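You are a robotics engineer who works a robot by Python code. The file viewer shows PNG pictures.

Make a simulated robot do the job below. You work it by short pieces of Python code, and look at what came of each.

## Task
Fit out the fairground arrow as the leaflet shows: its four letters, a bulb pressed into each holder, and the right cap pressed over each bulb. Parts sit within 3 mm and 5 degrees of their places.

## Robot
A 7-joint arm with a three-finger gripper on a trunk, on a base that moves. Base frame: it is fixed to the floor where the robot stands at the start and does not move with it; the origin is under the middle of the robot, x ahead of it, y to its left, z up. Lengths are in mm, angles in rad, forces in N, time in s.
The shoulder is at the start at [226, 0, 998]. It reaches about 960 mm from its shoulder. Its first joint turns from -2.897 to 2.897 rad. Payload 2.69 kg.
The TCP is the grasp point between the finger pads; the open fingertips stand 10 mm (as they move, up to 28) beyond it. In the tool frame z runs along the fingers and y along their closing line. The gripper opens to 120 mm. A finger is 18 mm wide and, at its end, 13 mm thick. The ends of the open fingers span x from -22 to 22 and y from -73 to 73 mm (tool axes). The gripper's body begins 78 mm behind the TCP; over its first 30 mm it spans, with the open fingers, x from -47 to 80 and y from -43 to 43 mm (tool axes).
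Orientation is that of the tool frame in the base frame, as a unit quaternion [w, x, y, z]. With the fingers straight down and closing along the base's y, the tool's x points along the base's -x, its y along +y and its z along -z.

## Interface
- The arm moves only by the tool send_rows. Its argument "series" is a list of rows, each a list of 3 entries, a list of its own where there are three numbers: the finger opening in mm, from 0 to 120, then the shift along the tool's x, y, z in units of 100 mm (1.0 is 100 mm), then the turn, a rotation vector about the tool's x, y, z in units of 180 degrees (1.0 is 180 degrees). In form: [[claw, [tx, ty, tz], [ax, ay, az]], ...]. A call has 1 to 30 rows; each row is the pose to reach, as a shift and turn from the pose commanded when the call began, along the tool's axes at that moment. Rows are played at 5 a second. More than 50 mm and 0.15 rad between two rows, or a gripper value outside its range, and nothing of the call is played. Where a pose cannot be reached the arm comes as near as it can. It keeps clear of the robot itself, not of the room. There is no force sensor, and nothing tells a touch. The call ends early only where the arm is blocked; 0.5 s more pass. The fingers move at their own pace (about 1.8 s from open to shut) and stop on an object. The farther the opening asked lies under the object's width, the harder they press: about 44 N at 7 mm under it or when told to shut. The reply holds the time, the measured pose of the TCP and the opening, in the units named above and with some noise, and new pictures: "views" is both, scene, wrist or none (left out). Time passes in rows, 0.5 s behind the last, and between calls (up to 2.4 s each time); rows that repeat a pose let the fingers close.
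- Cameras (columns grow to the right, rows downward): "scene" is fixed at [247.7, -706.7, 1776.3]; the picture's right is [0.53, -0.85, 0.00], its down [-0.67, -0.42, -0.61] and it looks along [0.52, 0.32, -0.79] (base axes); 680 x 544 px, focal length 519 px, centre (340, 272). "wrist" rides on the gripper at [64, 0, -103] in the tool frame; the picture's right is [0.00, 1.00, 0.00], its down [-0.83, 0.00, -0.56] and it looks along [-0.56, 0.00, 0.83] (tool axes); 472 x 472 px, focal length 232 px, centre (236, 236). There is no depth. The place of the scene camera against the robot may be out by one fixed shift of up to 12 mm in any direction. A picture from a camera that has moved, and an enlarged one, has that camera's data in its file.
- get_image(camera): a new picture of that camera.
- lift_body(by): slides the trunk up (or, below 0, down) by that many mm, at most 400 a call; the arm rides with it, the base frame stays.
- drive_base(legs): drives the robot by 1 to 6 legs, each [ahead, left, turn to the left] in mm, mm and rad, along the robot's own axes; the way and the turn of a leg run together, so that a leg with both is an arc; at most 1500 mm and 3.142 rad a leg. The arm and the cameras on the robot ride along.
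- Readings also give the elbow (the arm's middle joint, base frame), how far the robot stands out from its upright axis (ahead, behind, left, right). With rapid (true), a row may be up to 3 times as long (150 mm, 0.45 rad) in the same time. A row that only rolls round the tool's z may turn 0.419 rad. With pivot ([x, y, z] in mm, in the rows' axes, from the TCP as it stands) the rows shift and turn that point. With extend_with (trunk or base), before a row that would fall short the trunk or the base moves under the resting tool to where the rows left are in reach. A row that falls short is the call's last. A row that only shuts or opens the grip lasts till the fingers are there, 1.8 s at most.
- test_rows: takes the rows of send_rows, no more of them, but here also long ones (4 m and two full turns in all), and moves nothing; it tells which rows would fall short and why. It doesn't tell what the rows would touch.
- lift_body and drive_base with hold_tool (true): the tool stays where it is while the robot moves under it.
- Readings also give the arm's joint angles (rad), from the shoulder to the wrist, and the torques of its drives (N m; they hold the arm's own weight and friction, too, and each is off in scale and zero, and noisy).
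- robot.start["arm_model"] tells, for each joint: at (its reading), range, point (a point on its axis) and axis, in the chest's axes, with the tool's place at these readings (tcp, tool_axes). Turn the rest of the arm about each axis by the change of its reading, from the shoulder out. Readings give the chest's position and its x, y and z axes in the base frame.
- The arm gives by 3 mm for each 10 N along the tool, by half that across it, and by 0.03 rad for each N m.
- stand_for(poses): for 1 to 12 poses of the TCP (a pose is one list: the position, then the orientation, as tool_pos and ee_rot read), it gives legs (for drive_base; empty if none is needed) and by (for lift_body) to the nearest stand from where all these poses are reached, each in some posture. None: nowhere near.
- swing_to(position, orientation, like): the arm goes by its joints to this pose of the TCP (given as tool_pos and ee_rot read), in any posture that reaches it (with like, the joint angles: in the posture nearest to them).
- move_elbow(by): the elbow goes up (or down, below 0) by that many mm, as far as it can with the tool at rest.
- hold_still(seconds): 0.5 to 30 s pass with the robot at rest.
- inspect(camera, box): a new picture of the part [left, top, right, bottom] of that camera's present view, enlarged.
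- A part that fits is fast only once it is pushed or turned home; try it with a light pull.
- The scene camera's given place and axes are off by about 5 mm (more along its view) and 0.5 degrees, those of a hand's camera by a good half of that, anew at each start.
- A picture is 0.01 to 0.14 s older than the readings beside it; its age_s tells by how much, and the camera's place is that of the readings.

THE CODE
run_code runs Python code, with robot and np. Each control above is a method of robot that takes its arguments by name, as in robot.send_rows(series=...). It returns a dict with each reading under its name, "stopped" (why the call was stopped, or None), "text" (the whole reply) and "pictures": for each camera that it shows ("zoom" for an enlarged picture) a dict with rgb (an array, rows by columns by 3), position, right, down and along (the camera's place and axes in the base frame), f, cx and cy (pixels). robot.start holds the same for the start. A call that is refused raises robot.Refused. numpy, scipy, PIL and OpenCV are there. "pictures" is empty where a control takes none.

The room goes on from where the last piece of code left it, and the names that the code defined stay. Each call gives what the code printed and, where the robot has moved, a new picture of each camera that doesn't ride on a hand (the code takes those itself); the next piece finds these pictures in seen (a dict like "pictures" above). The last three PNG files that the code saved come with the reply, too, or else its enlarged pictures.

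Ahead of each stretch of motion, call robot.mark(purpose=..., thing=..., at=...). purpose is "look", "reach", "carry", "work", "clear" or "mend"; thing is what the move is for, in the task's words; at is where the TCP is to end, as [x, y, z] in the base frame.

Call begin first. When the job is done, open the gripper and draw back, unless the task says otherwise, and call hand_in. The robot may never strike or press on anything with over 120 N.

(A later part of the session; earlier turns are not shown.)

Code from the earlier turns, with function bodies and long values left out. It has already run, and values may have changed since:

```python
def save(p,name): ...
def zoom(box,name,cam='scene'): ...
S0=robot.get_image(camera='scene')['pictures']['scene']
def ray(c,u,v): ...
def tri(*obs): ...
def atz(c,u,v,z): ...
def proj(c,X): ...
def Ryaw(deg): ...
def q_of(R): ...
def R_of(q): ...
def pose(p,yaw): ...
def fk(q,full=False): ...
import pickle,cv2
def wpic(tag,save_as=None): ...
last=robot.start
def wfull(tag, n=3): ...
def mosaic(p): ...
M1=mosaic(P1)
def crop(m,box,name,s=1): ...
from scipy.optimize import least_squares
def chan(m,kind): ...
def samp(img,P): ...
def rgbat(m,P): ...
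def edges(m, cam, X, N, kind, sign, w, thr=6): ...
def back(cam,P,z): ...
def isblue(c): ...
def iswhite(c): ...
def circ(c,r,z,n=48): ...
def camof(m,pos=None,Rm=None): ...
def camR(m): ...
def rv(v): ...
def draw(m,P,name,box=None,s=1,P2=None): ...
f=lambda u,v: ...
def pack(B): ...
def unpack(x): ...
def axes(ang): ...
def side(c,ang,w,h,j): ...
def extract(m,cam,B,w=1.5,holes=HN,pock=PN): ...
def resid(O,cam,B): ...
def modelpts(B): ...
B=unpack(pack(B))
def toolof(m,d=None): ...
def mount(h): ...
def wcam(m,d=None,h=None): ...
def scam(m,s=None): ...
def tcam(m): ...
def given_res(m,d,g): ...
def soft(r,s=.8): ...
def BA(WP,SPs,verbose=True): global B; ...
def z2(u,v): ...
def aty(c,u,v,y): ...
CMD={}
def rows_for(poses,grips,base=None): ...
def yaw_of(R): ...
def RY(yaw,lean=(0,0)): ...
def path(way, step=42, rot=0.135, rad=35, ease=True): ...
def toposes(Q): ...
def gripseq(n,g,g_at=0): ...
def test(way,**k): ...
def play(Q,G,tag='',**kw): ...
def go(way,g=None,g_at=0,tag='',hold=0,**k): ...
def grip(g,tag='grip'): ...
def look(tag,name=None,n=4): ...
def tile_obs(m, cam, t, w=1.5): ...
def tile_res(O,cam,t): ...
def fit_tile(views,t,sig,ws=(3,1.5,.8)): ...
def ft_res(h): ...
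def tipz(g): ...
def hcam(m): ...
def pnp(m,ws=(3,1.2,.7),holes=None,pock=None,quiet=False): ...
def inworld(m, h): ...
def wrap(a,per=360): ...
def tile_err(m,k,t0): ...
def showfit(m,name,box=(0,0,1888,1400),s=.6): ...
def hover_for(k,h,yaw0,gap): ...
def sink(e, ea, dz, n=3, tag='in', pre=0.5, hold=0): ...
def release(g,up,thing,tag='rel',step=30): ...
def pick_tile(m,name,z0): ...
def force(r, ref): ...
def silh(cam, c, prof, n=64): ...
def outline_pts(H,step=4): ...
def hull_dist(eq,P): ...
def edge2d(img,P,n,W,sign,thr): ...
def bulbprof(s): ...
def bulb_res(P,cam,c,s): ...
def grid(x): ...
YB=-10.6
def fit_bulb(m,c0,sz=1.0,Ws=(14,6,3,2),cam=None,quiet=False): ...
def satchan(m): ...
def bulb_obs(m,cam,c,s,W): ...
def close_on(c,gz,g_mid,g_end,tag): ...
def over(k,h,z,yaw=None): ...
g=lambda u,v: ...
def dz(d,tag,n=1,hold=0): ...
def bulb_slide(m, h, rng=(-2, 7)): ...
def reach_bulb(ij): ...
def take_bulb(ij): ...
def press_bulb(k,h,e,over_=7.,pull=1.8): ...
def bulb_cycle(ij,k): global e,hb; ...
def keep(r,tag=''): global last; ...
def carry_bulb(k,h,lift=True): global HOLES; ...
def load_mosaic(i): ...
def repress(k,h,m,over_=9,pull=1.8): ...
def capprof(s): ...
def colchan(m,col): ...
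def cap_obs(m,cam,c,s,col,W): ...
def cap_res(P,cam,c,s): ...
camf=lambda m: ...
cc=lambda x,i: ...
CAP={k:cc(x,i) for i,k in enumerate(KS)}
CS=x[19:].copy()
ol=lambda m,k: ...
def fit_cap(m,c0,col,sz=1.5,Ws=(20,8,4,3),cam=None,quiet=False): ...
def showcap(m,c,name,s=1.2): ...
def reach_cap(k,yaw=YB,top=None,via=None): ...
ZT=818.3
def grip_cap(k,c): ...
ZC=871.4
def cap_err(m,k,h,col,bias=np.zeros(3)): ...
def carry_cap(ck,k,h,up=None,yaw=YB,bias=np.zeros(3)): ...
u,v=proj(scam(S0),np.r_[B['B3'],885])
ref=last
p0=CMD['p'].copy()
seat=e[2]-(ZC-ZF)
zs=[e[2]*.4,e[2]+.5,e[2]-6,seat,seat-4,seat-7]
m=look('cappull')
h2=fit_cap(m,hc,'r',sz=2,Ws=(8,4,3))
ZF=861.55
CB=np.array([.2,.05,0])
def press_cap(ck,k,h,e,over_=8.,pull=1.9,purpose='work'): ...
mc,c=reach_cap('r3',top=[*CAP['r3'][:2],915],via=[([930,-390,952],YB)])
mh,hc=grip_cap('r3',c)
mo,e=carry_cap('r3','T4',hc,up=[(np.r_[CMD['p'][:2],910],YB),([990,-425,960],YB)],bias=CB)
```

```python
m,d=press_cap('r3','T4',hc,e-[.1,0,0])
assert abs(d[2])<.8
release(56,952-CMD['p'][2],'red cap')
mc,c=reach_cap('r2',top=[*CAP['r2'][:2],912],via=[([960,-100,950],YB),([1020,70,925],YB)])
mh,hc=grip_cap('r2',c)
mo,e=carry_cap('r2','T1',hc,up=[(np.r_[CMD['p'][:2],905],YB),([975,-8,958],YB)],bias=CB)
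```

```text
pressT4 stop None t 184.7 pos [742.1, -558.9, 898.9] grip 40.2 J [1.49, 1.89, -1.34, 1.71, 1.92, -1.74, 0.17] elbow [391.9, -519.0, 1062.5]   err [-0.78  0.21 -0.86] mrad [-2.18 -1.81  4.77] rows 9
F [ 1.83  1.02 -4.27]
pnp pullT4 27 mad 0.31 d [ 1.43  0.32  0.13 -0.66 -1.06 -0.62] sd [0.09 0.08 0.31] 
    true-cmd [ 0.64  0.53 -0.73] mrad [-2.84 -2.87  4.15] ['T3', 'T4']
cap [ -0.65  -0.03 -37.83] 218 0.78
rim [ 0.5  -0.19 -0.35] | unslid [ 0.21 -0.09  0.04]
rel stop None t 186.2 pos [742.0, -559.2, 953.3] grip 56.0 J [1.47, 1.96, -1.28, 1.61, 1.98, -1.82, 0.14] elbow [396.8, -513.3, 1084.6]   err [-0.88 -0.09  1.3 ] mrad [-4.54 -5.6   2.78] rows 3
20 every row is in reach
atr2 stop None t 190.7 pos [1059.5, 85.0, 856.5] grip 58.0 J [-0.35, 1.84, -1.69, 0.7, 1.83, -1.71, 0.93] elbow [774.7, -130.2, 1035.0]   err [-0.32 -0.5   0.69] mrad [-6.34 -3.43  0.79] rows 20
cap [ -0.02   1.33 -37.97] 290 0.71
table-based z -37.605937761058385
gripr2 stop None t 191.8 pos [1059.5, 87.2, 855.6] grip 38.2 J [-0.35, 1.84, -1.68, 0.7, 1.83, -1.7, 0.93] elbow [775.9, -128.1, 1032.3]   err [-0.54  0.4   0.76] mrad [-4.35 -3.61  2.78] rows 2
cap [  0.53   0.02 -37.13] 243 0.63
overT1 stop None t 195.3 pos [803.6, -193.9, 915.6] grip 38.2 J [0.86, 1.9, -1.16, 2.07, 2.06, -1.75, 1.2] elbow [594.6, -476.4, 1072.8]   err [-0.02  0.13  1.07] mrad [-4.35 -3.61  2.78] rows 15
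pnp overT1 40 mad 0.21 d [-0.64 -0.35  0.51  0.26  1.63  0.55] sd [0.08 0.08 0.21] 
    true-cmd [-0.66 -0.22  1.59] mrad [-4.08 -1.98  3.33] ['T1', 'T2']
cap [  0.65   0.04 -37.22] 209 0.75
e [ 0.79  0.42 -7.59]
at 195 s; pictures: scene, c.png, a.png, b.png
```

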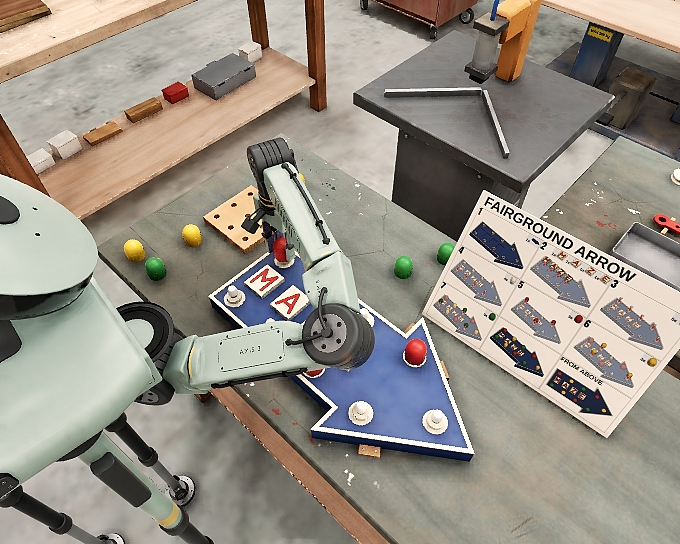

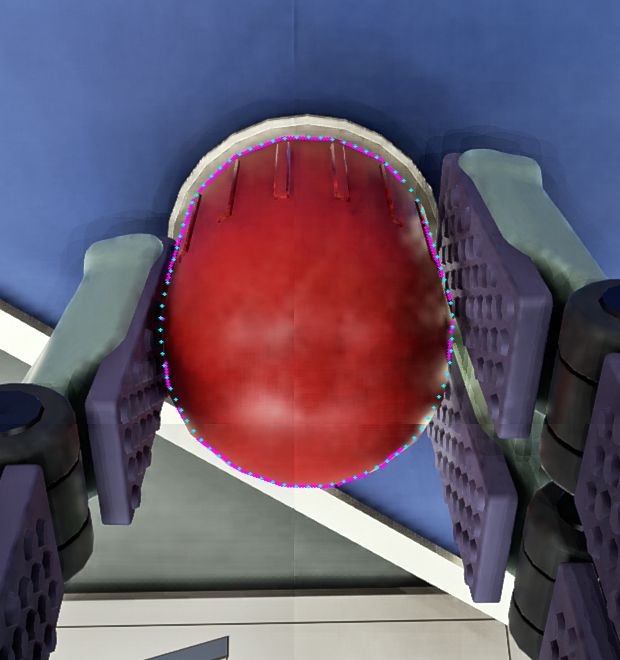

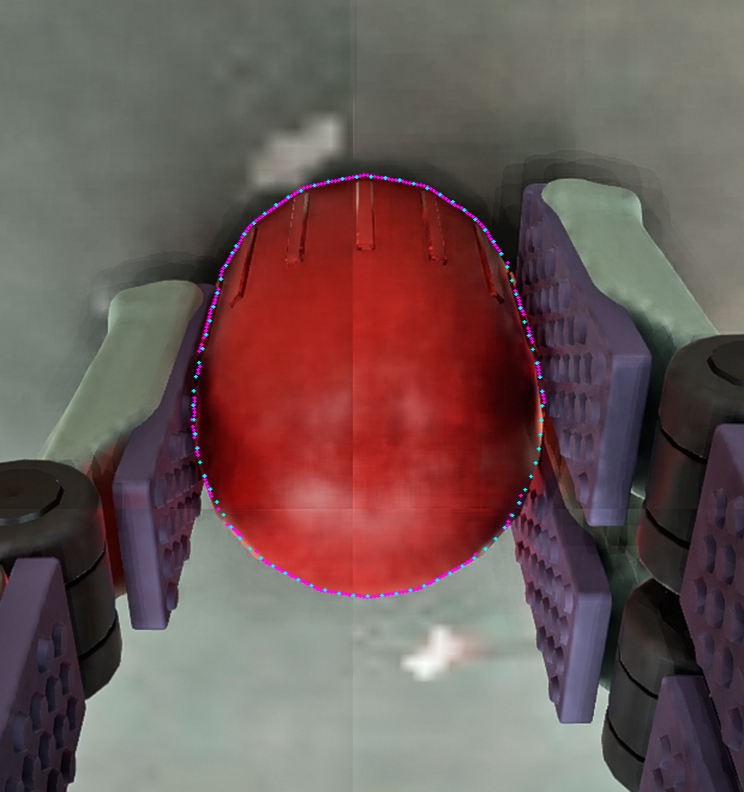

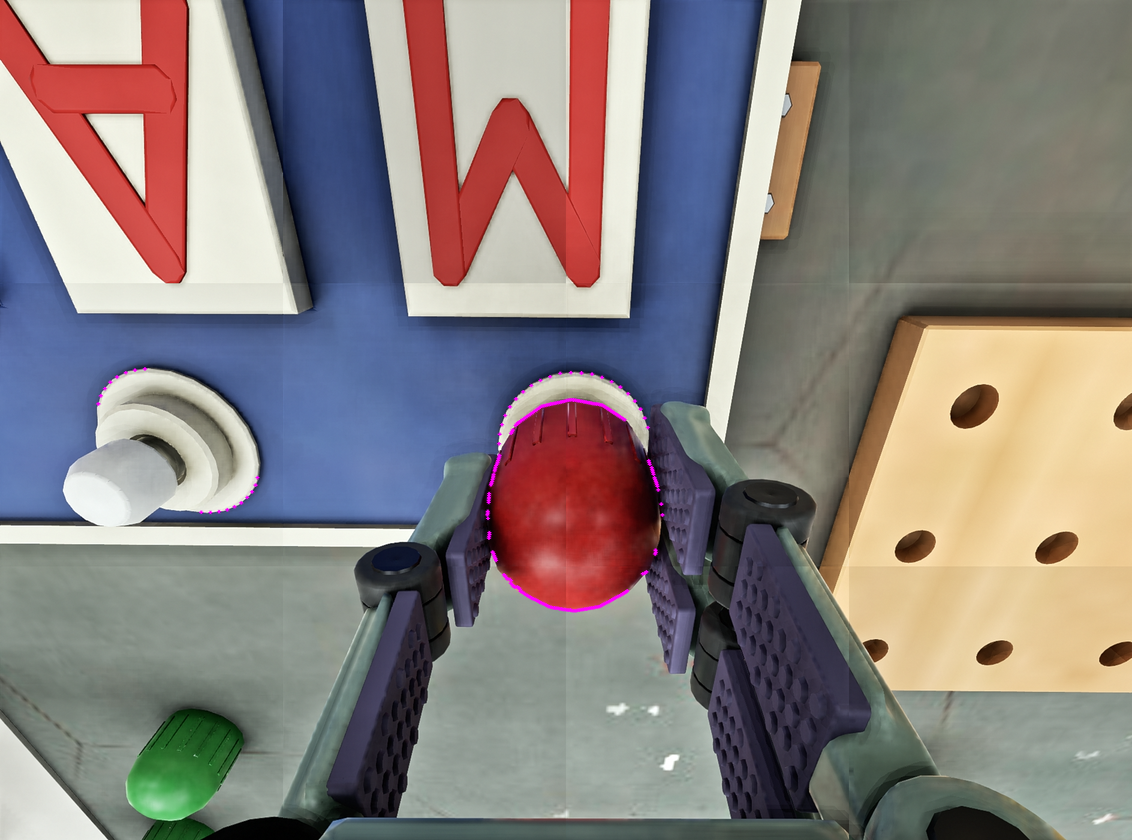

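```python
m,d=press_cap('r2','T1',hc,e)
assert abs(d[2])<.8
release(56,952-CMD['p'][2],'red cap')
mc,c=reach_cap('y1')
mh,hc=grip_cap('y1',c)
mo,e=carry_cap('y1','B2',hc,bias=CB)
```

```text
pressT1 stop None t 197.2 pos [805.1, -194.6, 900.0] grip 38.2 J [0.86, 1.88, -1.19, 2.1, 2.03, -1.72, 1.21] elbow [592.9, -478.2, 1063.8]   err [ 0.69 -0.99  1.01] mrad [-6.53 -5.42  2.78] rows 9
F [-1.06 -2.48 -2.79]
pnp pullT1 26 mad 0.26 d [-1.48  0.81 -1.71  0.41  0.72  2.68] sd [0.1  0.12 0.22] 
    true-cmd [-0.79 -0.18 -0.69] mrad [-6.11 -4.71  5.46] ['T1', 'T2']
cap [  0.61  -0.04 -36.62] 194 0.7
rim [ 0.24 -0.05  0.12] | unslid [ 0.17  0.02 -0.38]
rel stop None t 198.7 pos [804.8, -192.2, 954.1] grip 56.4 J [0.85, 1.95, -1.1, 2.0, 2.12, -1.8, 1.18] elbow [595.9, -469.4, 1087.6]   err [0.39 1.41 2.1 ] mrad [-4.54 -5.6   2.78] rows 3
10 every row is in reach
aty1 stop None t 201.1 pos [762.5, 53.7, 855.5] grip 58.2 J [0.18, 1.91, -1.36, 2.05, 1.96, -1.6, 1.8] elbow [745.1, -305.2, 1069.8]   err [ 0.88  0.37 -0.31] mrad [-4.54 -5.6   2.78] rows 10
cap [ -1.34   0.12 -35.22] 294 0.73
table-based z -37.47227850354386
gripy1 stop None t 202.1 pos [761.4, 53.8, 857.4] grip 39.8 J [0.18, 1.91, -1.35, 2.05, 1.97, -1.6, 1.8] elbow [745.4, -304.5, 1068.6]   err [ 1.08  0.11 -0.19] mrad [-4.54 -5.6   2.78] rows 2
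cap [ -0.2   -0.07 -35.84] 233 0.68
overB2 stop None t 205.5 pos [637.2, -285.4, 912.8] grip 39.8 J [1.5, 1.84, -0.88, 2.45, 2.28, -1.76, 0.99] elbow [376.9, -522.5, 1058.7]   err [-1.66 -0.67 -0.44] mrad [-4.54 -5.6   2.78] rows 15
pnp overB2 81 mad 0.2 d [ 1.18  1.01 -0.15  0.85  1.38  2.73] sd [0.05 0.07 0.11] 
    true-cmd [-0.48  0.34 -0.59] mrad [-3.68 -4.23  5.52] ['B1', 'B2', 'B3', 'T2', 'T3']
cap [  0.39  -0.08 -36.72] 178 0.92
e [ 0.53 -0.16 -5.41]
at 206 s; pictures: scene, c.png, a.png, b.png
```

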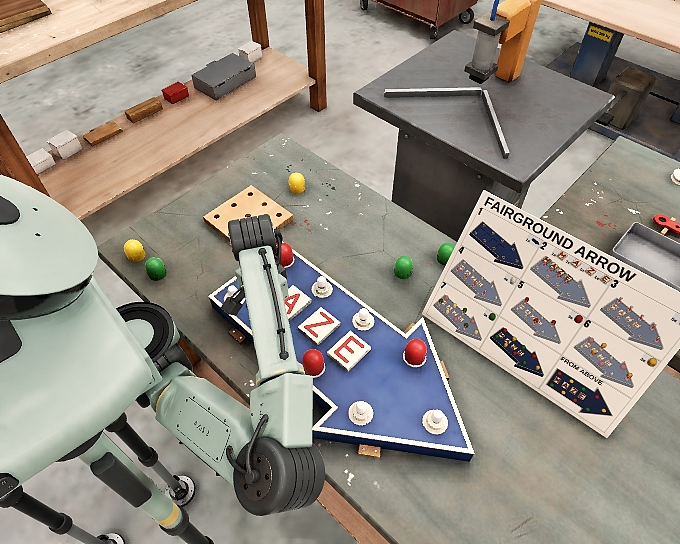

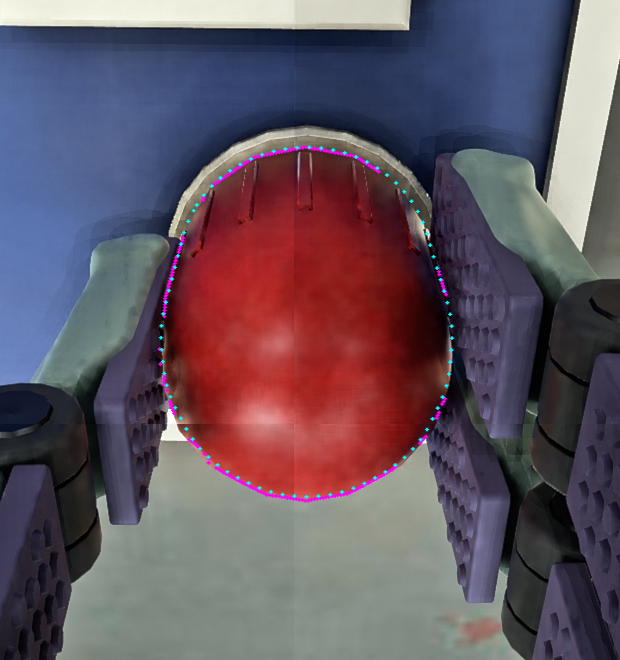

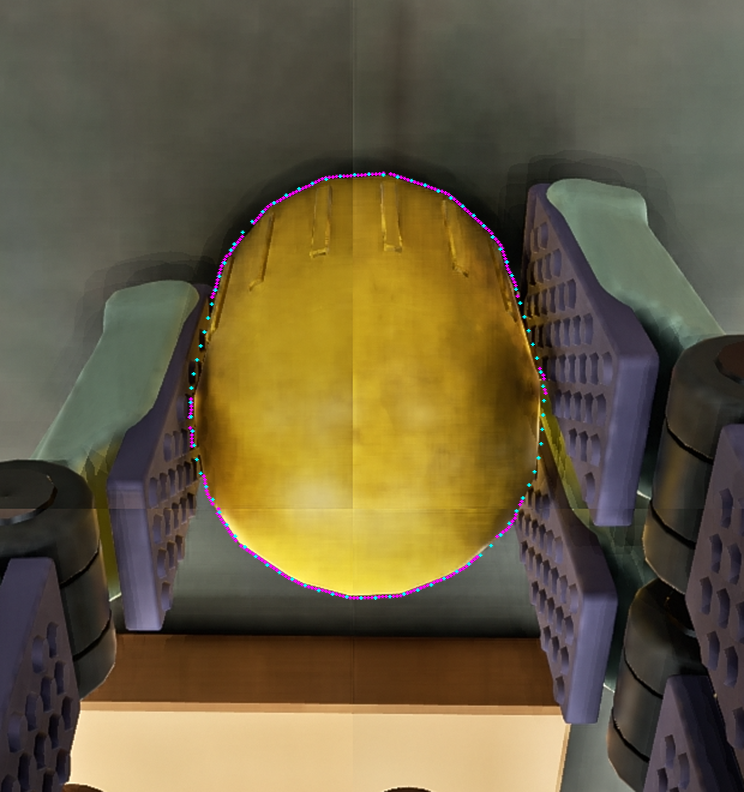

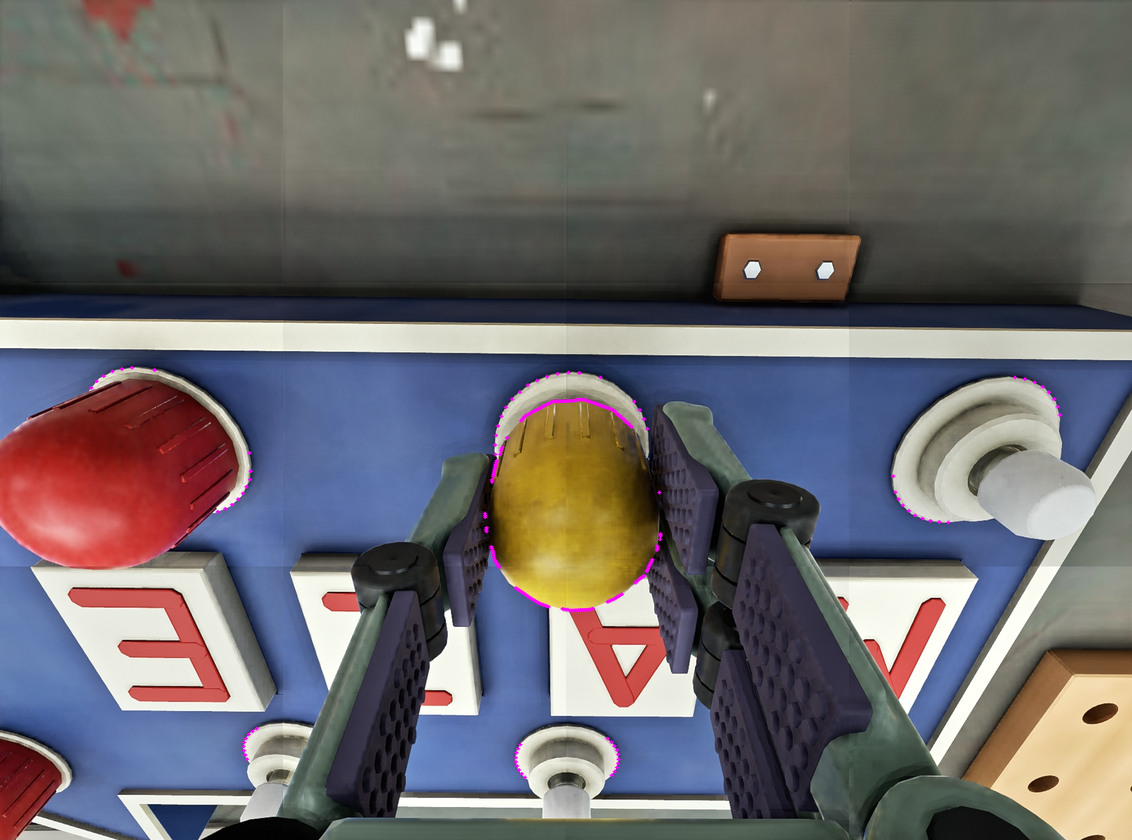

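```python
def rim_fit(m,h,z,col):
    cam=hcam(m);x=np.array(h[:2],float)
    for W in(5,2.5):
        X,N=circ(x,CS[0],z,180);k=N[:,0]<-.55;P=proj(cam,X[k]);n=proj(cam,X[k]+N[k])-P;n/=np.linalg.norm(n,axis=1)[:,None]
        P,ok=edge2d(colchan(m,col),P,n,W,-1,4);Y=back(cam,P[ok],z)
        x=least_squares(lambda x:soft((np.linalg.norm(Y[:,:2]-x,axis=1)-CS[0])*6,1.5),x).x
    return np.r_[x,z]
pnp(mh,quiet=True);print('table based',ZT-toolof(mh)[0][2])
for z in(-36.7,-37.6,-38.5):
    a,b=rim_fit(mh,hc,z,'y'),rim_fit(mo,hc,z,'y');print(a,b,np.r_[B['B2'],ZC]+CB-inworld(mo,b))
print('red check',rim_fit(m,[.61,-.04],-36.62,'r'))
```

```text
table based -38.885653904506285
[  0.12   0.1  -36.7 ] [  0.41  -0.11 -36.7 ] [-0.07 -0.01 -4.55]
[  0.37   0.12 -37.6 ] [  0.49  -0.28 -37.6 ] [-0.11  0.18 -3.65]
[  0.57   0.05 -38.5 ] [  0.3   -0.54 -38.5 ] [ 0.12  0.4  -2.75]
red check [  0.65   0.07 -36.62]
at 206 s; pictures: none, as the robot has not moved
```

```python
def press_cap(ck,k,h,e,over_=8.,pull=1.9,purpose='work'):
    nm={'r':'red cap','y':'yellow cap','g':'green cap'}[ck[0]]
    ref=last;p0=CMD['p'].copy();seat=e[2]-(ZC-ZF)
    robot.mark(purpose=purpose,thing=nm,at=(p0+[e[0],e[1],seat]).tolist())
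    zs=[e[2]*.4,e[2]+.5,e[2]-5,seat,seat-over_*.6,seat-over_,seat-over_,seat-2,seat+pull]
    play(np.array([np.r_[p0+[e[0],e[1],z],CMD['yaw'],CMD['lean']] for z in zs]),[CMD['g']]*len(zs),'press'+k);print('F',force(last,ref))
    m=look('pull'+k);pnp(m);h2=fit_cap(m,h,ck[0],sz=1,Ws=(8,4,3));d=inworld(m,h2)-np.r_[B[k],ZF];hr=rim_fit(m,h,h[2],ck[0])
    print('rim',d,'| unslid',inworld(m,h)-np.r_[B[k],ZF],'| rim fit',inworld(m,hr)-np.r_[B[k],ZF],'held back',round(mo['off'][2]-m['off'][2],2));showcap(m,h,'c.png',1)
    return m,d
hc=np.array([.42,-.05,-37.6]);e=np.r_[B['B2'],ZC]+CB-inworld(mo,hc);print(e)
m,d=press_cap('y1','B2',hc,e,pull=2.1)
```

```text
[-0.09 -0.07 -3.65]
pressB2 stop None t 207.5 pos [637.6, -284.9, 899.9] grip 39.0 J [1.5, 1.83, -0.92, 2.48, 2.25, -1.74, 1.01] elbow [379.1, -521.6, 1048.0]   err [-1.17 -0.1  -1.94] mrad [-6.35 -3.43 -5.37] rows 9
F [ -1.03  -2.81 -10.92]
pnp pullB2 64 mad 0.14 d [ 1.07  0.32 -1.61 -0.8   1.36  0.76] sd [0.05 0.1  0.11] 
    true-cmd [-0.1   0.22 -3.55] mrad [-7.15 -2.07 -4.61] ['B1', 'B2', 'B3', 'T2', 'T3']
cap [ -0.     0.19 -36.5 ] 203 0.87
rim [0.12 0.12 0.24] | unslid [ 0.5  -0.21 -0.86] | rim fit [ 0.5  -0.03 -0.86] held back 2.96
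at 208 s; pictures: scene, c.png
```

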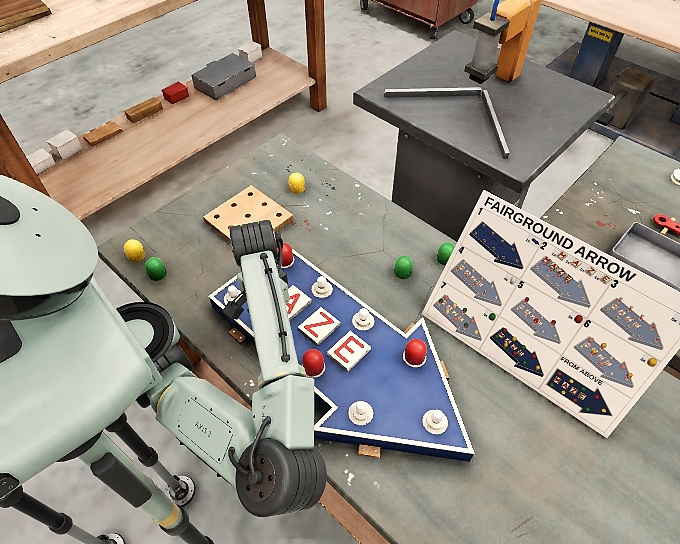

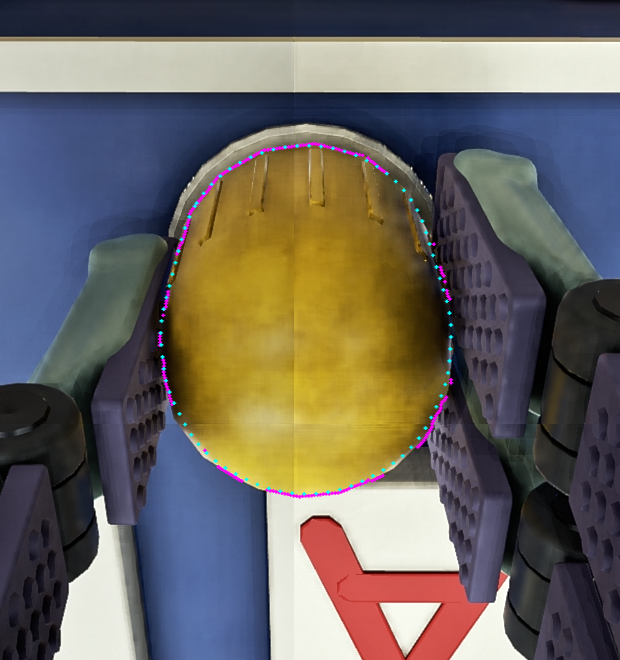

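```python
def settle_h(ck,k,mh,mo,h):
    h2=fit_cap(mo,h-[0,0,.5 if ck[0]=='y' else 0],ck[0],sz=1,Ws=(4,3),quiet=True)
    z=h2[2] if ck[0]=='y' else (h[2]+h2[2])/2
    hr=(rim_fit(mo,h2,z,ck[0])+np.r_[(h2[:2]+h[:2])/2,z])/2
    e=np.r_[B[k],ZC]+CB-inworld(mo,hr);print('h',hr,'e',e);return hr,e
release(56,952-CMD['p'][2],'yellow cap')
mc,c=reach_cap('y0')
mh,hc=grip_cap('y0',c)
mo,e=carry_cap('y0','T2',hc,bias=CB)
hc,e=settle_h('y0','T2',mh,mo,hc)
assert np.abs(e[:2]).max()<3.5 and -9.5<e[2]<-2
m,d=press_cap('y0','T2',hc,e)
```

```text
rel stop None t 209.0 pos [637.5, -283.7, 953.9] grip 55.8 J [1.49, 1.9, -0.8, 2.36, 2.36, -1.82, 0.98] elbow [382.0, -511.6, 1077.2]   err [-1.27  1.1   1.9 ] mrad [-8.15 -1.25  4.77] rows 3
14 every row is in reach
aty0 stop None t 212.1 pos [651.9, 135.1, 855.2] grip 58.4 J [-0.13, 1.91, -1.34, 2.12, 1.98, -1.59, 2.17] elbow [766.1, -204.1, 1067.8]   err [-0.2  -0.32 -0.61] mrad [-2.55 -5.79  0.79] rows 14
cap [ -1.38   0.81 -34.55] 301 0.74
table-based z -36.14915865305045
gripy0 stop None t 213.6 pos [650.5, 137.6, 856.9] grip 39.2 J [-0.13, 1.92, -1.33, 2.12, 1.98, -1.59, 2.17] elbow [765.8, -205.6, 1074.0]   err [-0.39  1.13 -1.36] mrad [-2.55 -5.79  0.79] rows 2
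cap [  0.97  -0.1  -36.65] 230 0.75
overT2 stop None t 217.6 pos [782.3, -311.4, 916.0] grip 39.2 J [1.16, 1.84, -1.13, 2.07, 2.03, -1.8, 0.91] elbow [501.3, -515.5, 1054.7]   err [1.3  0.14 1.95] mrad [-2.55 -5.79  0.79] rows 18
pnp overT2 56 mad 0.17 d [-1.32  0.04 -0.32  0.21  0.62  1.57] sd [0.07 0.07 0.15] 
    true-cmd [-0.01  0.17  1.63] mrad [-2.33 -5.17  2.36] ['T1', 'T2', 'T3']
cap [  1.58  -0.13 -37.41] 216 0.84
e [ 0.02 -0.04 -7.63]
h [  1.43  -0.07 -37.26] e [-0.45  0.02 -7.03]
pressT2 stop None t 219.6 pos [781.4, -311.6, 898.2] grip 38.2 J [1.16, 1.82, -1.16, 2.1, 1.99, -1.78, 0.92] elbow [499.3, -522.0, 1043.7]   err [ 0.85 -0.08 -0.87] mrad [-4.54 -5.6  -1.2 ] rows 9
F [ 1.49 -5.18 -7.41]
pnp pullT2 28 mad 0.19 d [-0.85  0.19 -0.83 -1.1  -0.3   0.25] sd [0.07 0.14 0.17] 
    true-cmd [ 0.    0.11 -1.71] mrad [-5.64 -5.9  -0.95] ['T1', 'T3']
cap [  1.24   0.01 -35.18] 233 0.66
rim [ 0.05 -0.02  0.65] | unslid [ 0.24 -0.14 -1.43] | rim fit [ 0.73 -0.07 -1.43] held back 3.33
at 220 s; pictures: scene, a.png, b.png, c.png
```

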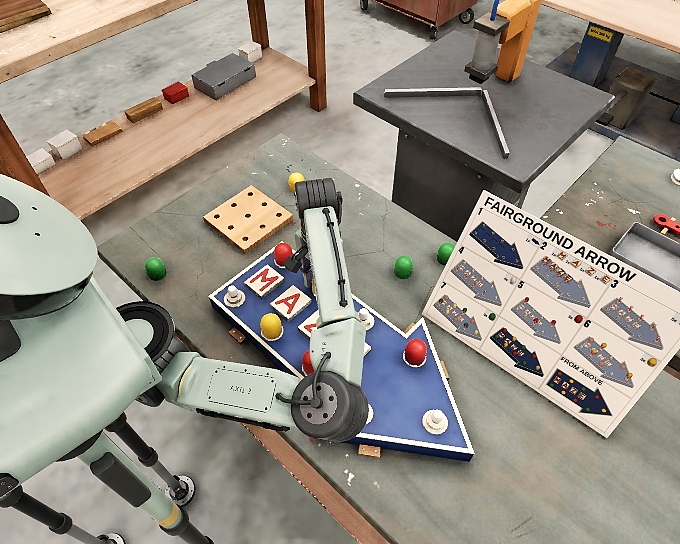

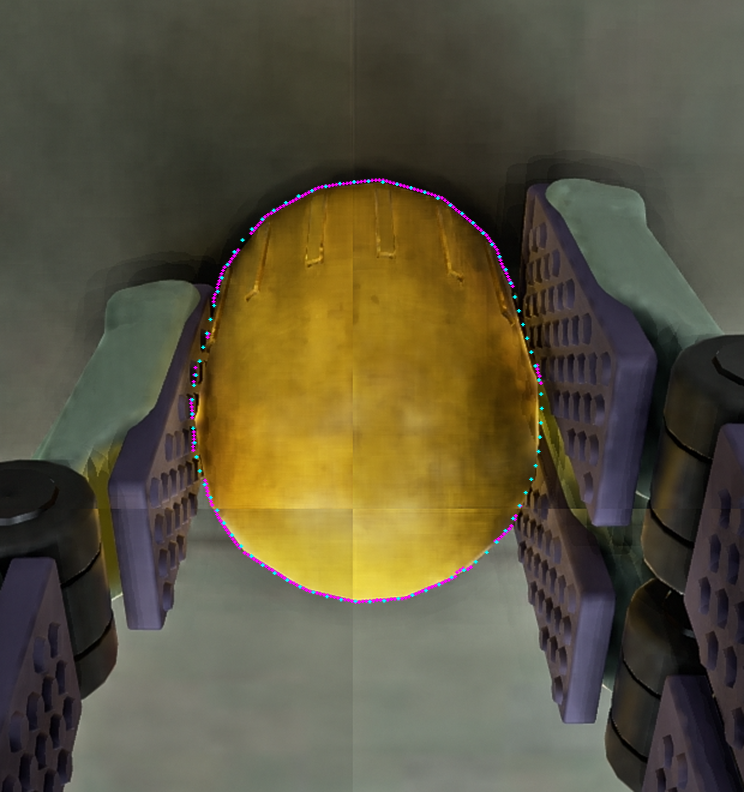

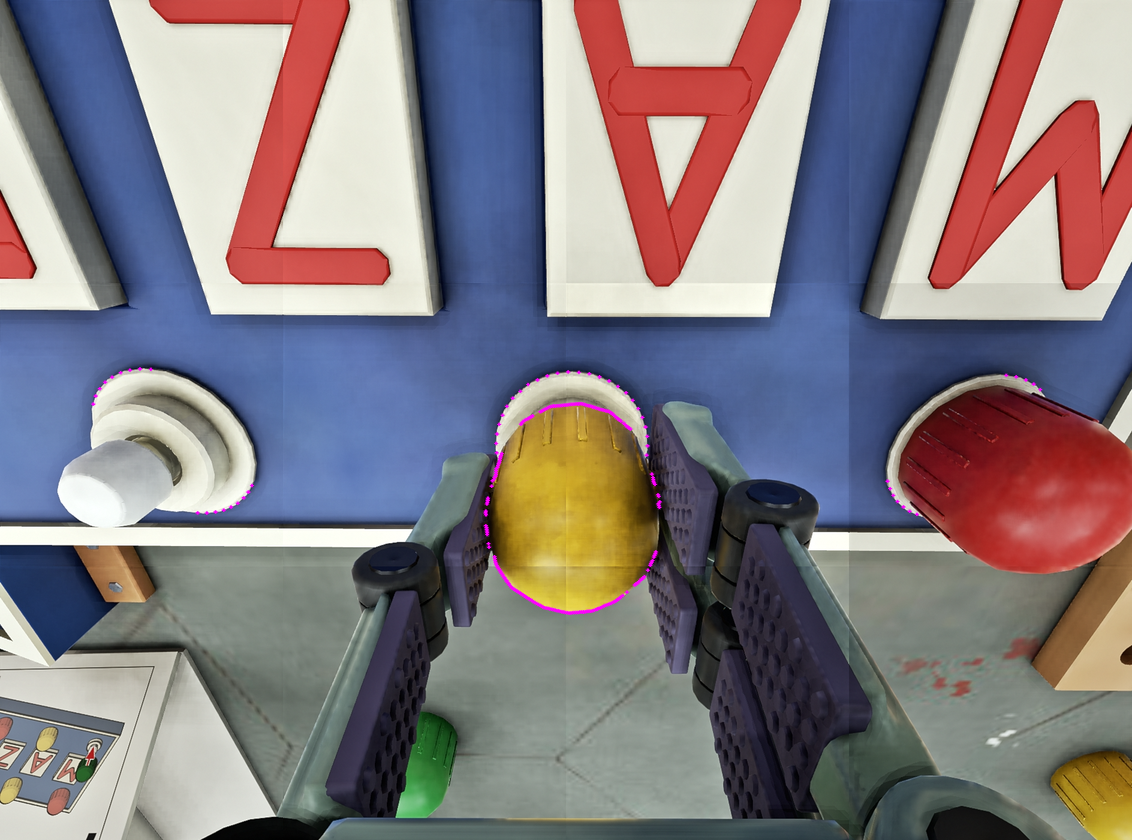

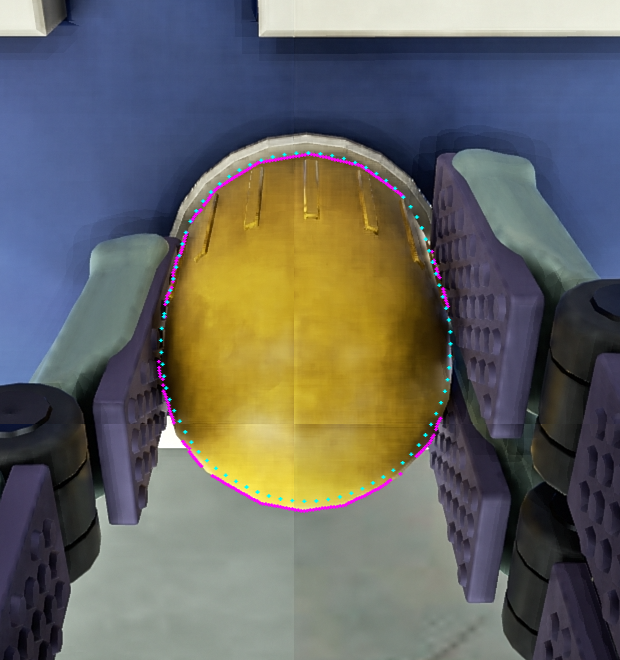

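```python
release(56,952-CMD['p'][2],'yellow cap')
mc,c=reach_cap('y2',top=[*CAP['y2'][:2],918],via=[([930,-150,952],YB)])
mh,hc=grip_cap('y2',c)
mo,e=carry_cap('y2','TP',hc,up=[(np.r_[CMD['p'][:2],912],YB),([985,-145,962],YB)],bias=CB)
hc,e=settle_h('y2','TP',mh,mo,hc)
assert np.abs(e[:2]).max()<3.5 and -9.5<e[2]<-2
m,d=press_cap('y2','TP',hc,e,over_=7.5,pull=1.7)
```

```text
rel stop None t 221.1 pos [780.7, -311.2, 952.0] grip 56.6 J [1.15, 1.9, -1.07, 2.0, 2.09, -1.85, 0.9] elbow [501.4, -511.2, 1074.7]   err [0.15 0.32 0.  ] mrad [-4.54 -5.6   0.79] rows 3
12 every row is in reach
aty2 stop None t 224.0 pos [1051.4, -52.9, 856.1] grip 58.3 J [0.06, 1.86, -1.6, 1.09, 1.84, -1.68, 0.93] elbow [763.1, -270.5, 1043.0]   err [2.21 0.37 0.29] mrad [-2.54 -5.79 -1.2 ] rows 12
cap [ -1.79   0.02 -36.78] 255 0.69
table-based z -37.833630093557645
gripy2 stop None t 225.0 pos [1049.3, -53.2, 858.1] grip 39.7 J [0.07, 1.86, -1.6, 1.11, 1.84, -1.68, 0.94] elbow [761.9, -269.9, 1044.7]   err [ 1.86 -0.28  2.07] mrad [-2.54 -5.79 -1.2 ] rows 2
cap [  0.21  -0.06 -37.63] 228 0.7
overTP stop None t 230.0 pos [644.7, -650.7, 916.7] grip 39.7 J [1.68, 1.85, -1.3, 1.58, 1.86, -1.83, -0.13] elbow [328.4, -511.0, 1049.7]   err [1.31 0.75 1.67] mrad [-4.17 -1.62 -3.19] rows 23
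pnp overTP 36 mad 0.25 d [-0.75 -0.57 -1.1   0.56 -1.19  1.14] sd [0.09 0.07 0.24] 
    true-cmd [0.57 0.18 0.57] mrad [-3.6  -2.81 -2.05] ['B4', 'TP']
cap [  0.71   0.11 -38.09] 225 0.79
e [-0.47  0.   -6.58]
h [  0.64   0.02 -38.2 ] e [-0.91  0.   -6.01]
pressTP stop None t 232.0 pos [642.3, -651.1, 900.7] grip 39.7 J [1.69, 1.83, -1.32, 1.61, 1.84, -1.8, -0.12] elbow [321.1, -513.1, 1044.3]   err [-0.18  0.35 -0.17] mrad [-4.35 -3.62 -5.37] rows 9
F [-1.22 -1.35 -4.57]
pnp pullTP 17 mad 0.33 d [ 0.62 -0.21 -0.49  0.58  0.1  -0.04] sd [0.16 0.09 0.56] 
    true-cmd [ 0.44  0.13 -0.66] mrad [-3.77 -3.52 -5.41] ['TP']
cap [  0.72   0.17 -38.26] 239 0.76
rim [0.22 0.13 0.4 ] | unslid [ 0.1  -0.01  0.46] | rim fit [0.2  0.01 0.46] held back 1.24
at 232 s; pictures: scene, a.png, b.png, c.png
```

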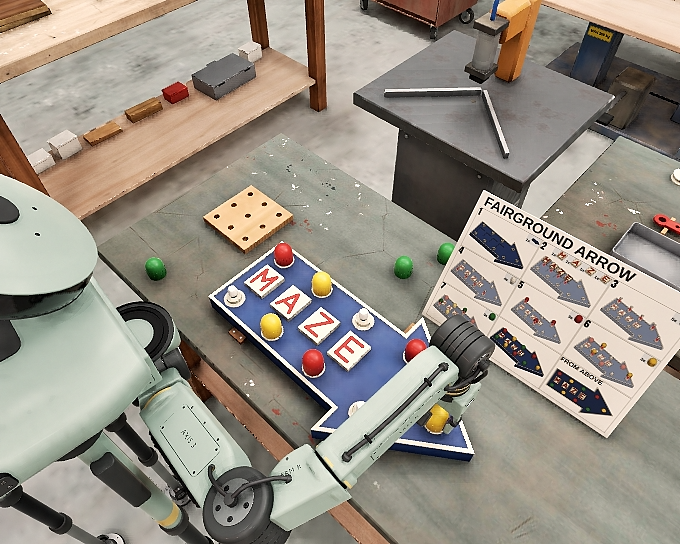

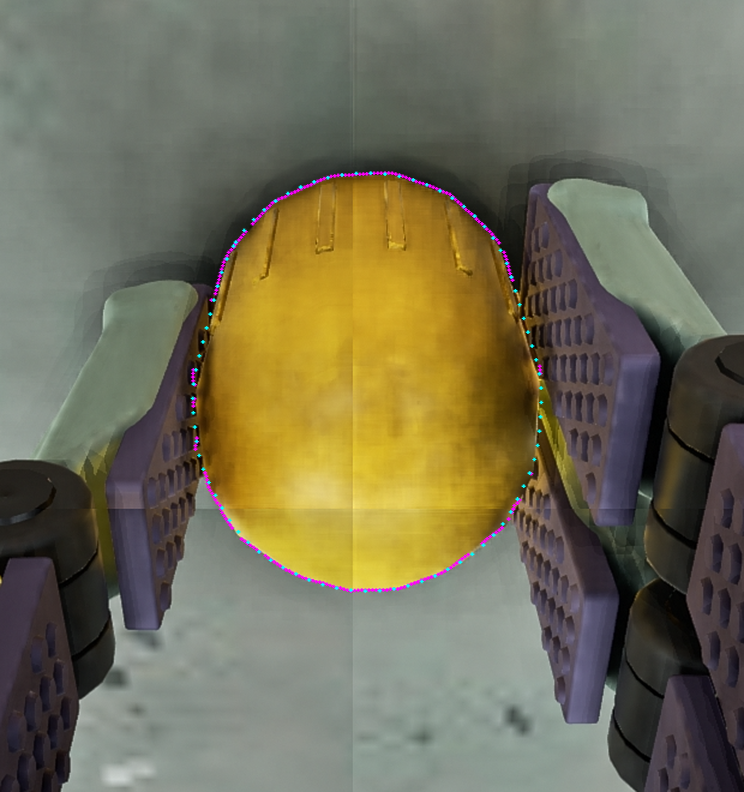

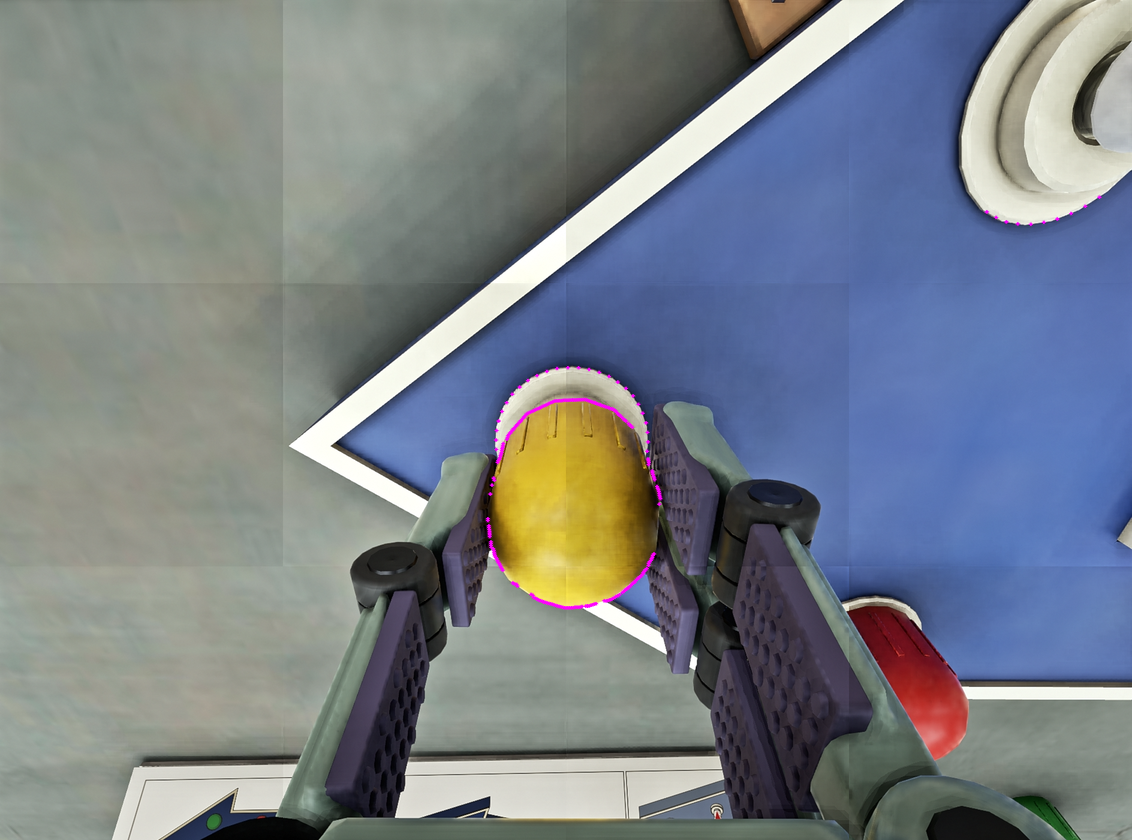

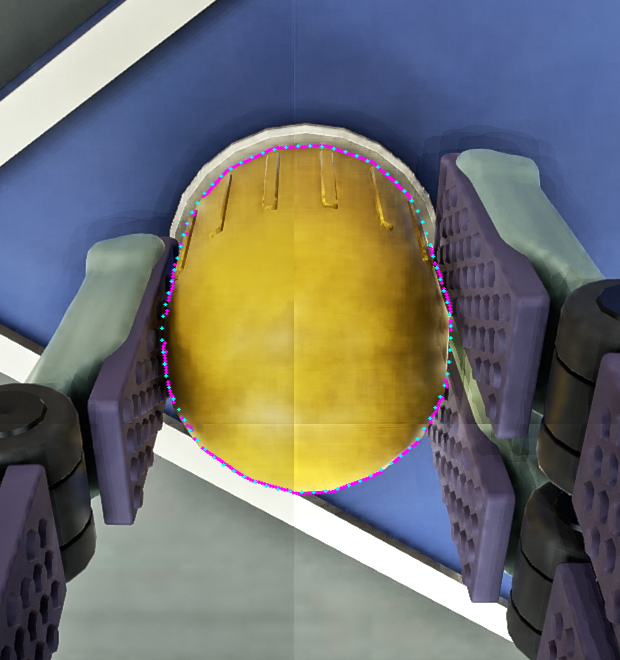

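```python
def rim_pts(mm,z=861.):
    c=wcam(mm);W_=chan(mm,'R');out=[]
    def scan(p,q,ts):
        p,q=np.array(p,float),np.array(q,float);P=p+np.outer(ts,q-p);n=np.array([-(q-p)[1],(q-p)[0]]);n/=np.linalg.norm(n)
        P,ok=edge2d(W_,P,np.tile(n,(len(P),1)),14,0,20);return back(c,P[ok],z)
    return scan
# outer edge of the far rim, left of the hand, and of the near rim
c0,c1=wcam(mo),wcam(m)
for a,b in(((300,452),(405,513)),((470,330),(800,82))):
    X=rim_pts(mo)(np.array(a)/.6,np.array(b)/.6,np.linspace(0,1,20));P=proj(c1,X);Y=rim_pts(m)(P[0],P[-1],np.linspace(0,1,20))
    t=X[-1]-X[0];t/=np.linalg.norm(t);n=np.array([-t[1],t[0],0]);off=np.median((Y-X.mean(0))@n);lever=(X.mean(0)-c1['position'])@n/(c1['position'][2]-861)
    print(len(X),len(Y),'offset mm',off.round(2),'lever',lever.round(2))
showfit(m,'a.png')
# the leaflet's left edge, for the green cap beside it
zl=robot.inspect(camera='scene',box=[410,180,510,260])['pictures']['zoom'];save(zl,'b.png')
sl=scam(S0)
for z in(1040,1060,1080,1100):print(z,atz(sl,484.5,190,z))
print(atz(sl,421,317,820),atz(sl,606,438,820))
w1=wcam(M1);print(atz(w1,500+312/1.2,1000+91/1.2,820),atz(w1,500+298/1.2,1000+376/1.2,820))
```

```text
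20 20 offset mm 0.3 lever -0.71
20 20 offset mm -0.14 lever -0.09
1040 [1061.39 -530.94 1040.  ]
1060 [1038.96 -535.68 1060.  ]
1080 [1016.52 -540.43 1080.  ]
1100 [ 994.09 -545.17 1100.  ]
[ 858.68 -518.83  820.  ] [ 802.87 -931.12  820.  ]
[ 865.6  -517.23  820.  ] [1052.89 -544.68  820.  ]
at 232 s; pictures: a.png, b.png
```

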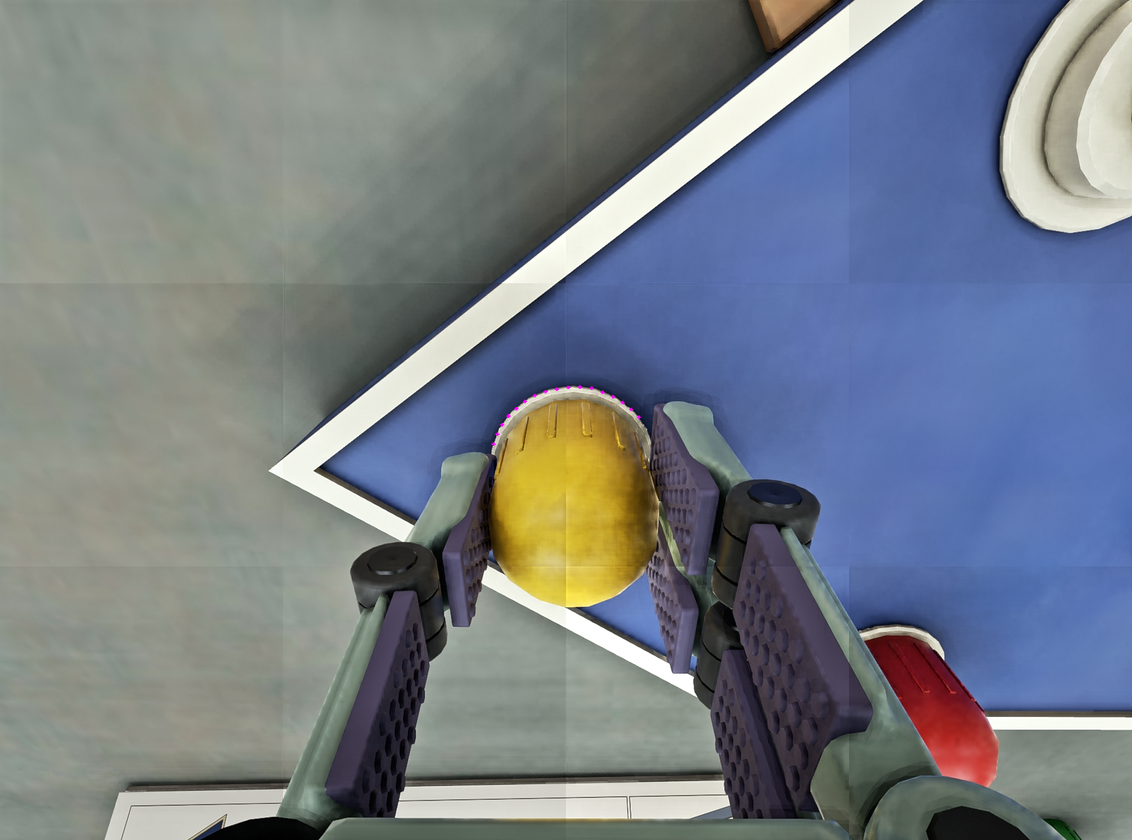

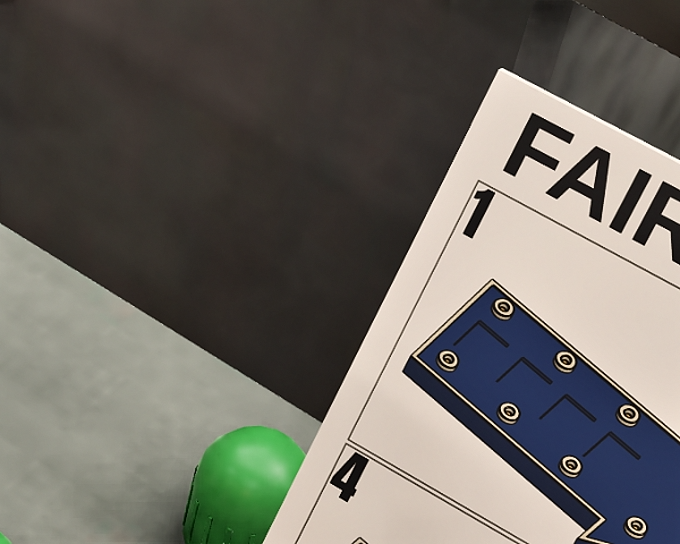

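```python
ref=last;m1=m
dz(1.4,'pull');print('F',force(last,ref))
m=look('pullTP2');pnp(m)
def shift_px(a,b,box):
    A,Bq=[cv2.cvtColor(x['rgb'][box[1]:box[3],box[0]:box[2]],cv2.COLOR_RGB2GRAY).astype(np.float32) for x in(a,b)]
    w=cv2.createHanningWindow(A.shape[::-1],cv2.CV_32F);return np.round(cv2.phaseCorrelate(A*w,Bq*w)[0],2)
print('tip corner shift px',shift_px(m1,m,(420,700,600,860)),'flange',shift_px(m1,m,(1620,150,1880,420)),'(1.4 mm would be about 5 and 8 px)')
```

```text
pull stop None t 232.4 pos [642.4, -651.1, 900.7] grip 39.7 J [1.69, 1.83, -1.32, 1.61, 1.84, -1.8, -0.12] elbow [319.0, -512.7, 1042.6]   err [-0.08  0.35 -1.57] mrad [-4.17 -1.62 -5.37] rows 1
F [-1.37 -0.   -2.75]
pnp pullTP2 15 mad 0.2 d [ 0.52 -0.21 -0.43  0.46 -0.3  -0.12] sd [0.16 0.1  0.58] 
    true-cmd [ 0.43  0.14 -2.  ] mrad [-3.71 -1.92 -5.5 ] ['TP']
tip corner shift px [-0.39  0.24] flange [-0.38 -0.13] (1.4 mm would be about 5 and 8 px)
at 232 s; pictures: scene, 1946_zoom.png, 1947_zoom.png, 1948_zoom.png
```

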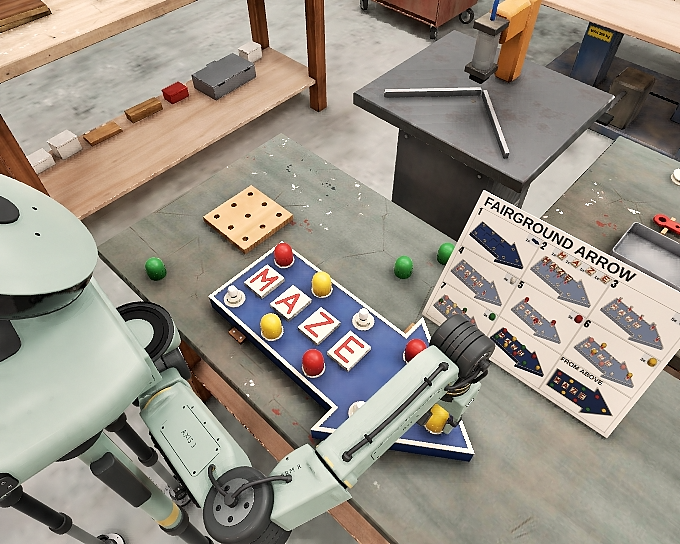

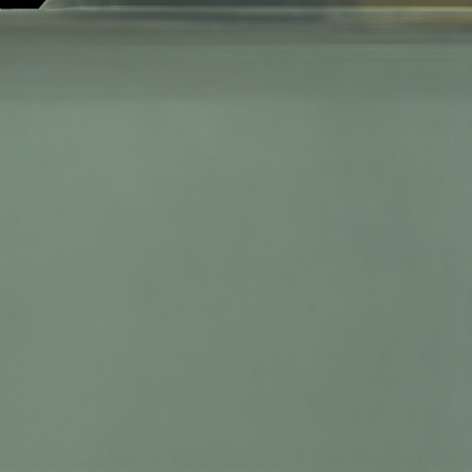

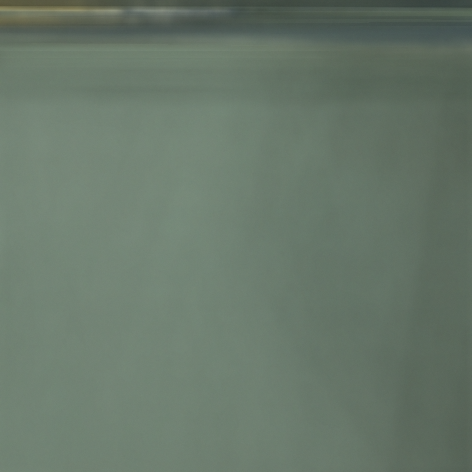

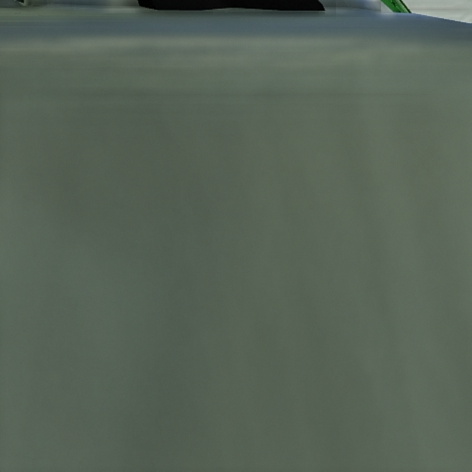

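```python
release(56,954-CMD['p'][2],'yellow cap')
mc,c=reach_cap('g2',top=[*CAP['g2'][:2],935],via=[([820,-480,953],YB)])
mh,hc=grip_cap('g2',c)
u,v=proj(scam(S0),np.r_[CMD['p'][:2],1000]);zz=zoom([u-80,v-64,u+80,v+64],'d.png');zz_tool=(CMD['p'].copy(),last['joint angles'])
mo,e=carry_cap('g2','B4',hc,up=[(np.r_[CMD['p'][:2],958],YB)],bias=CB)
hc,e=settle_h('g2','B4',mh,mo,hc)
assert np.abs(e[:2]).max()<3.5 and -9.5<e[2]<-2
m,d=press_cap('g2','B4',hc,e,over_=7.5,pull=2.2)
save(zz,'d.png')
```

```text
rel stop None t 234.0 pos [645.1, -651.2, 958.7] grip 55.7 J [1.66, 1.92, -1.26, 1.5, 1.91, -1.88, -0.16] elbow [336.0, -506.3, 1071.0]   err [2.62 0.25 4.7 ] mrad [-4.35 -3.61  2.78] rows 3
13 every row is in reach
atg2 stop None t 237.2 pos [951.4, -426.2, 856.8] grip 57.5 J [0.87, 1.88, -1.54, 1.41, 1.87, -1.65, 0.44] elbow [596.3, -482.6, 1054.6]   err [ 1.95 -0.08  0.99] mrad [-6.34 -3.43  2.78] rows 13
cap [ -1.41  -0.66 -38.2 ] 238 0.6
table-based z -38.43430488940942
gripg2 stop None t 238.5 pos [948.7, -425.9, 856.3] grip 39.3 J [0.88, 1.88, -1.54, 1.42, 1.87, -1.64, 0.44] elbow [592.8, -484.4, 1053.6]   err [0.76 0.61 1.68] mrad [-4.35 -3.61  2.78] rows 2
cap [  0.9    0.85 -37.18] 211 0.62
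overB4 stop None t 242.0 pos [586.3, -529.8, 915.6] grip 39.3 J [1.94, 1.84, -1.14, 2.05, 2.02, -1.8, 0.1] elbow [242.5, -471.1, 1051.6]   err [ 1.88 -0.39  1.02] mrad [-4.54 -5.6   2.78] rows 15
pnp overB4 59 mad 0.2 d [-0.28  0.61  0.73  0.26  0.93  2.08] sd [0.07 0.07 0.18] 
    true-cmd [1.6  0.22 1.75] mrad [-4.27 -4.68  4.86] ['B3', 'B4', 'T4', 'TP']
cap [  1.16   0.87 -37.46] 151 0.54
e [-1.57 -0.02 -7.75]
h [  1.09   0.94 -37.32] e [-1.77 -0.07 -7.62]
pressB4 stop None t 244.1 pos [584.1, -530.1, 900.1] grip 39.3 J [1.96, 1.82, -1.17, 2.08, 1.99, -1.78, 0.1] elbow [236.6, -467.4, 1046.0]   err [ 1.45 -0.61  0.78] mrad [-6.9  -9.4   4.77] rows 9
F [ 4.6  -0.57 -4.82]
pnp pullB4 40 mad 0.3 d [ 0.24  0.87 -0.88  0.23  1.2   0.14] sd [0.07 0.09 0.2 ] 
    true-cmd [ 1.7   0.26 -0.1 ] mrad [-6.66 -8.21  4.92] ['B3', 'B4', 'T4']
cap [  1.     0.88 -37.09] 134 0.55
rim [ 0.33 -0.05  0.59] | unslid [ 0.43 -0.01  0.36] | rim fit [0.43 0.03 0.36] held back 1.85
at 244 s; pictures: scene, b.png, c.png, d.png
```

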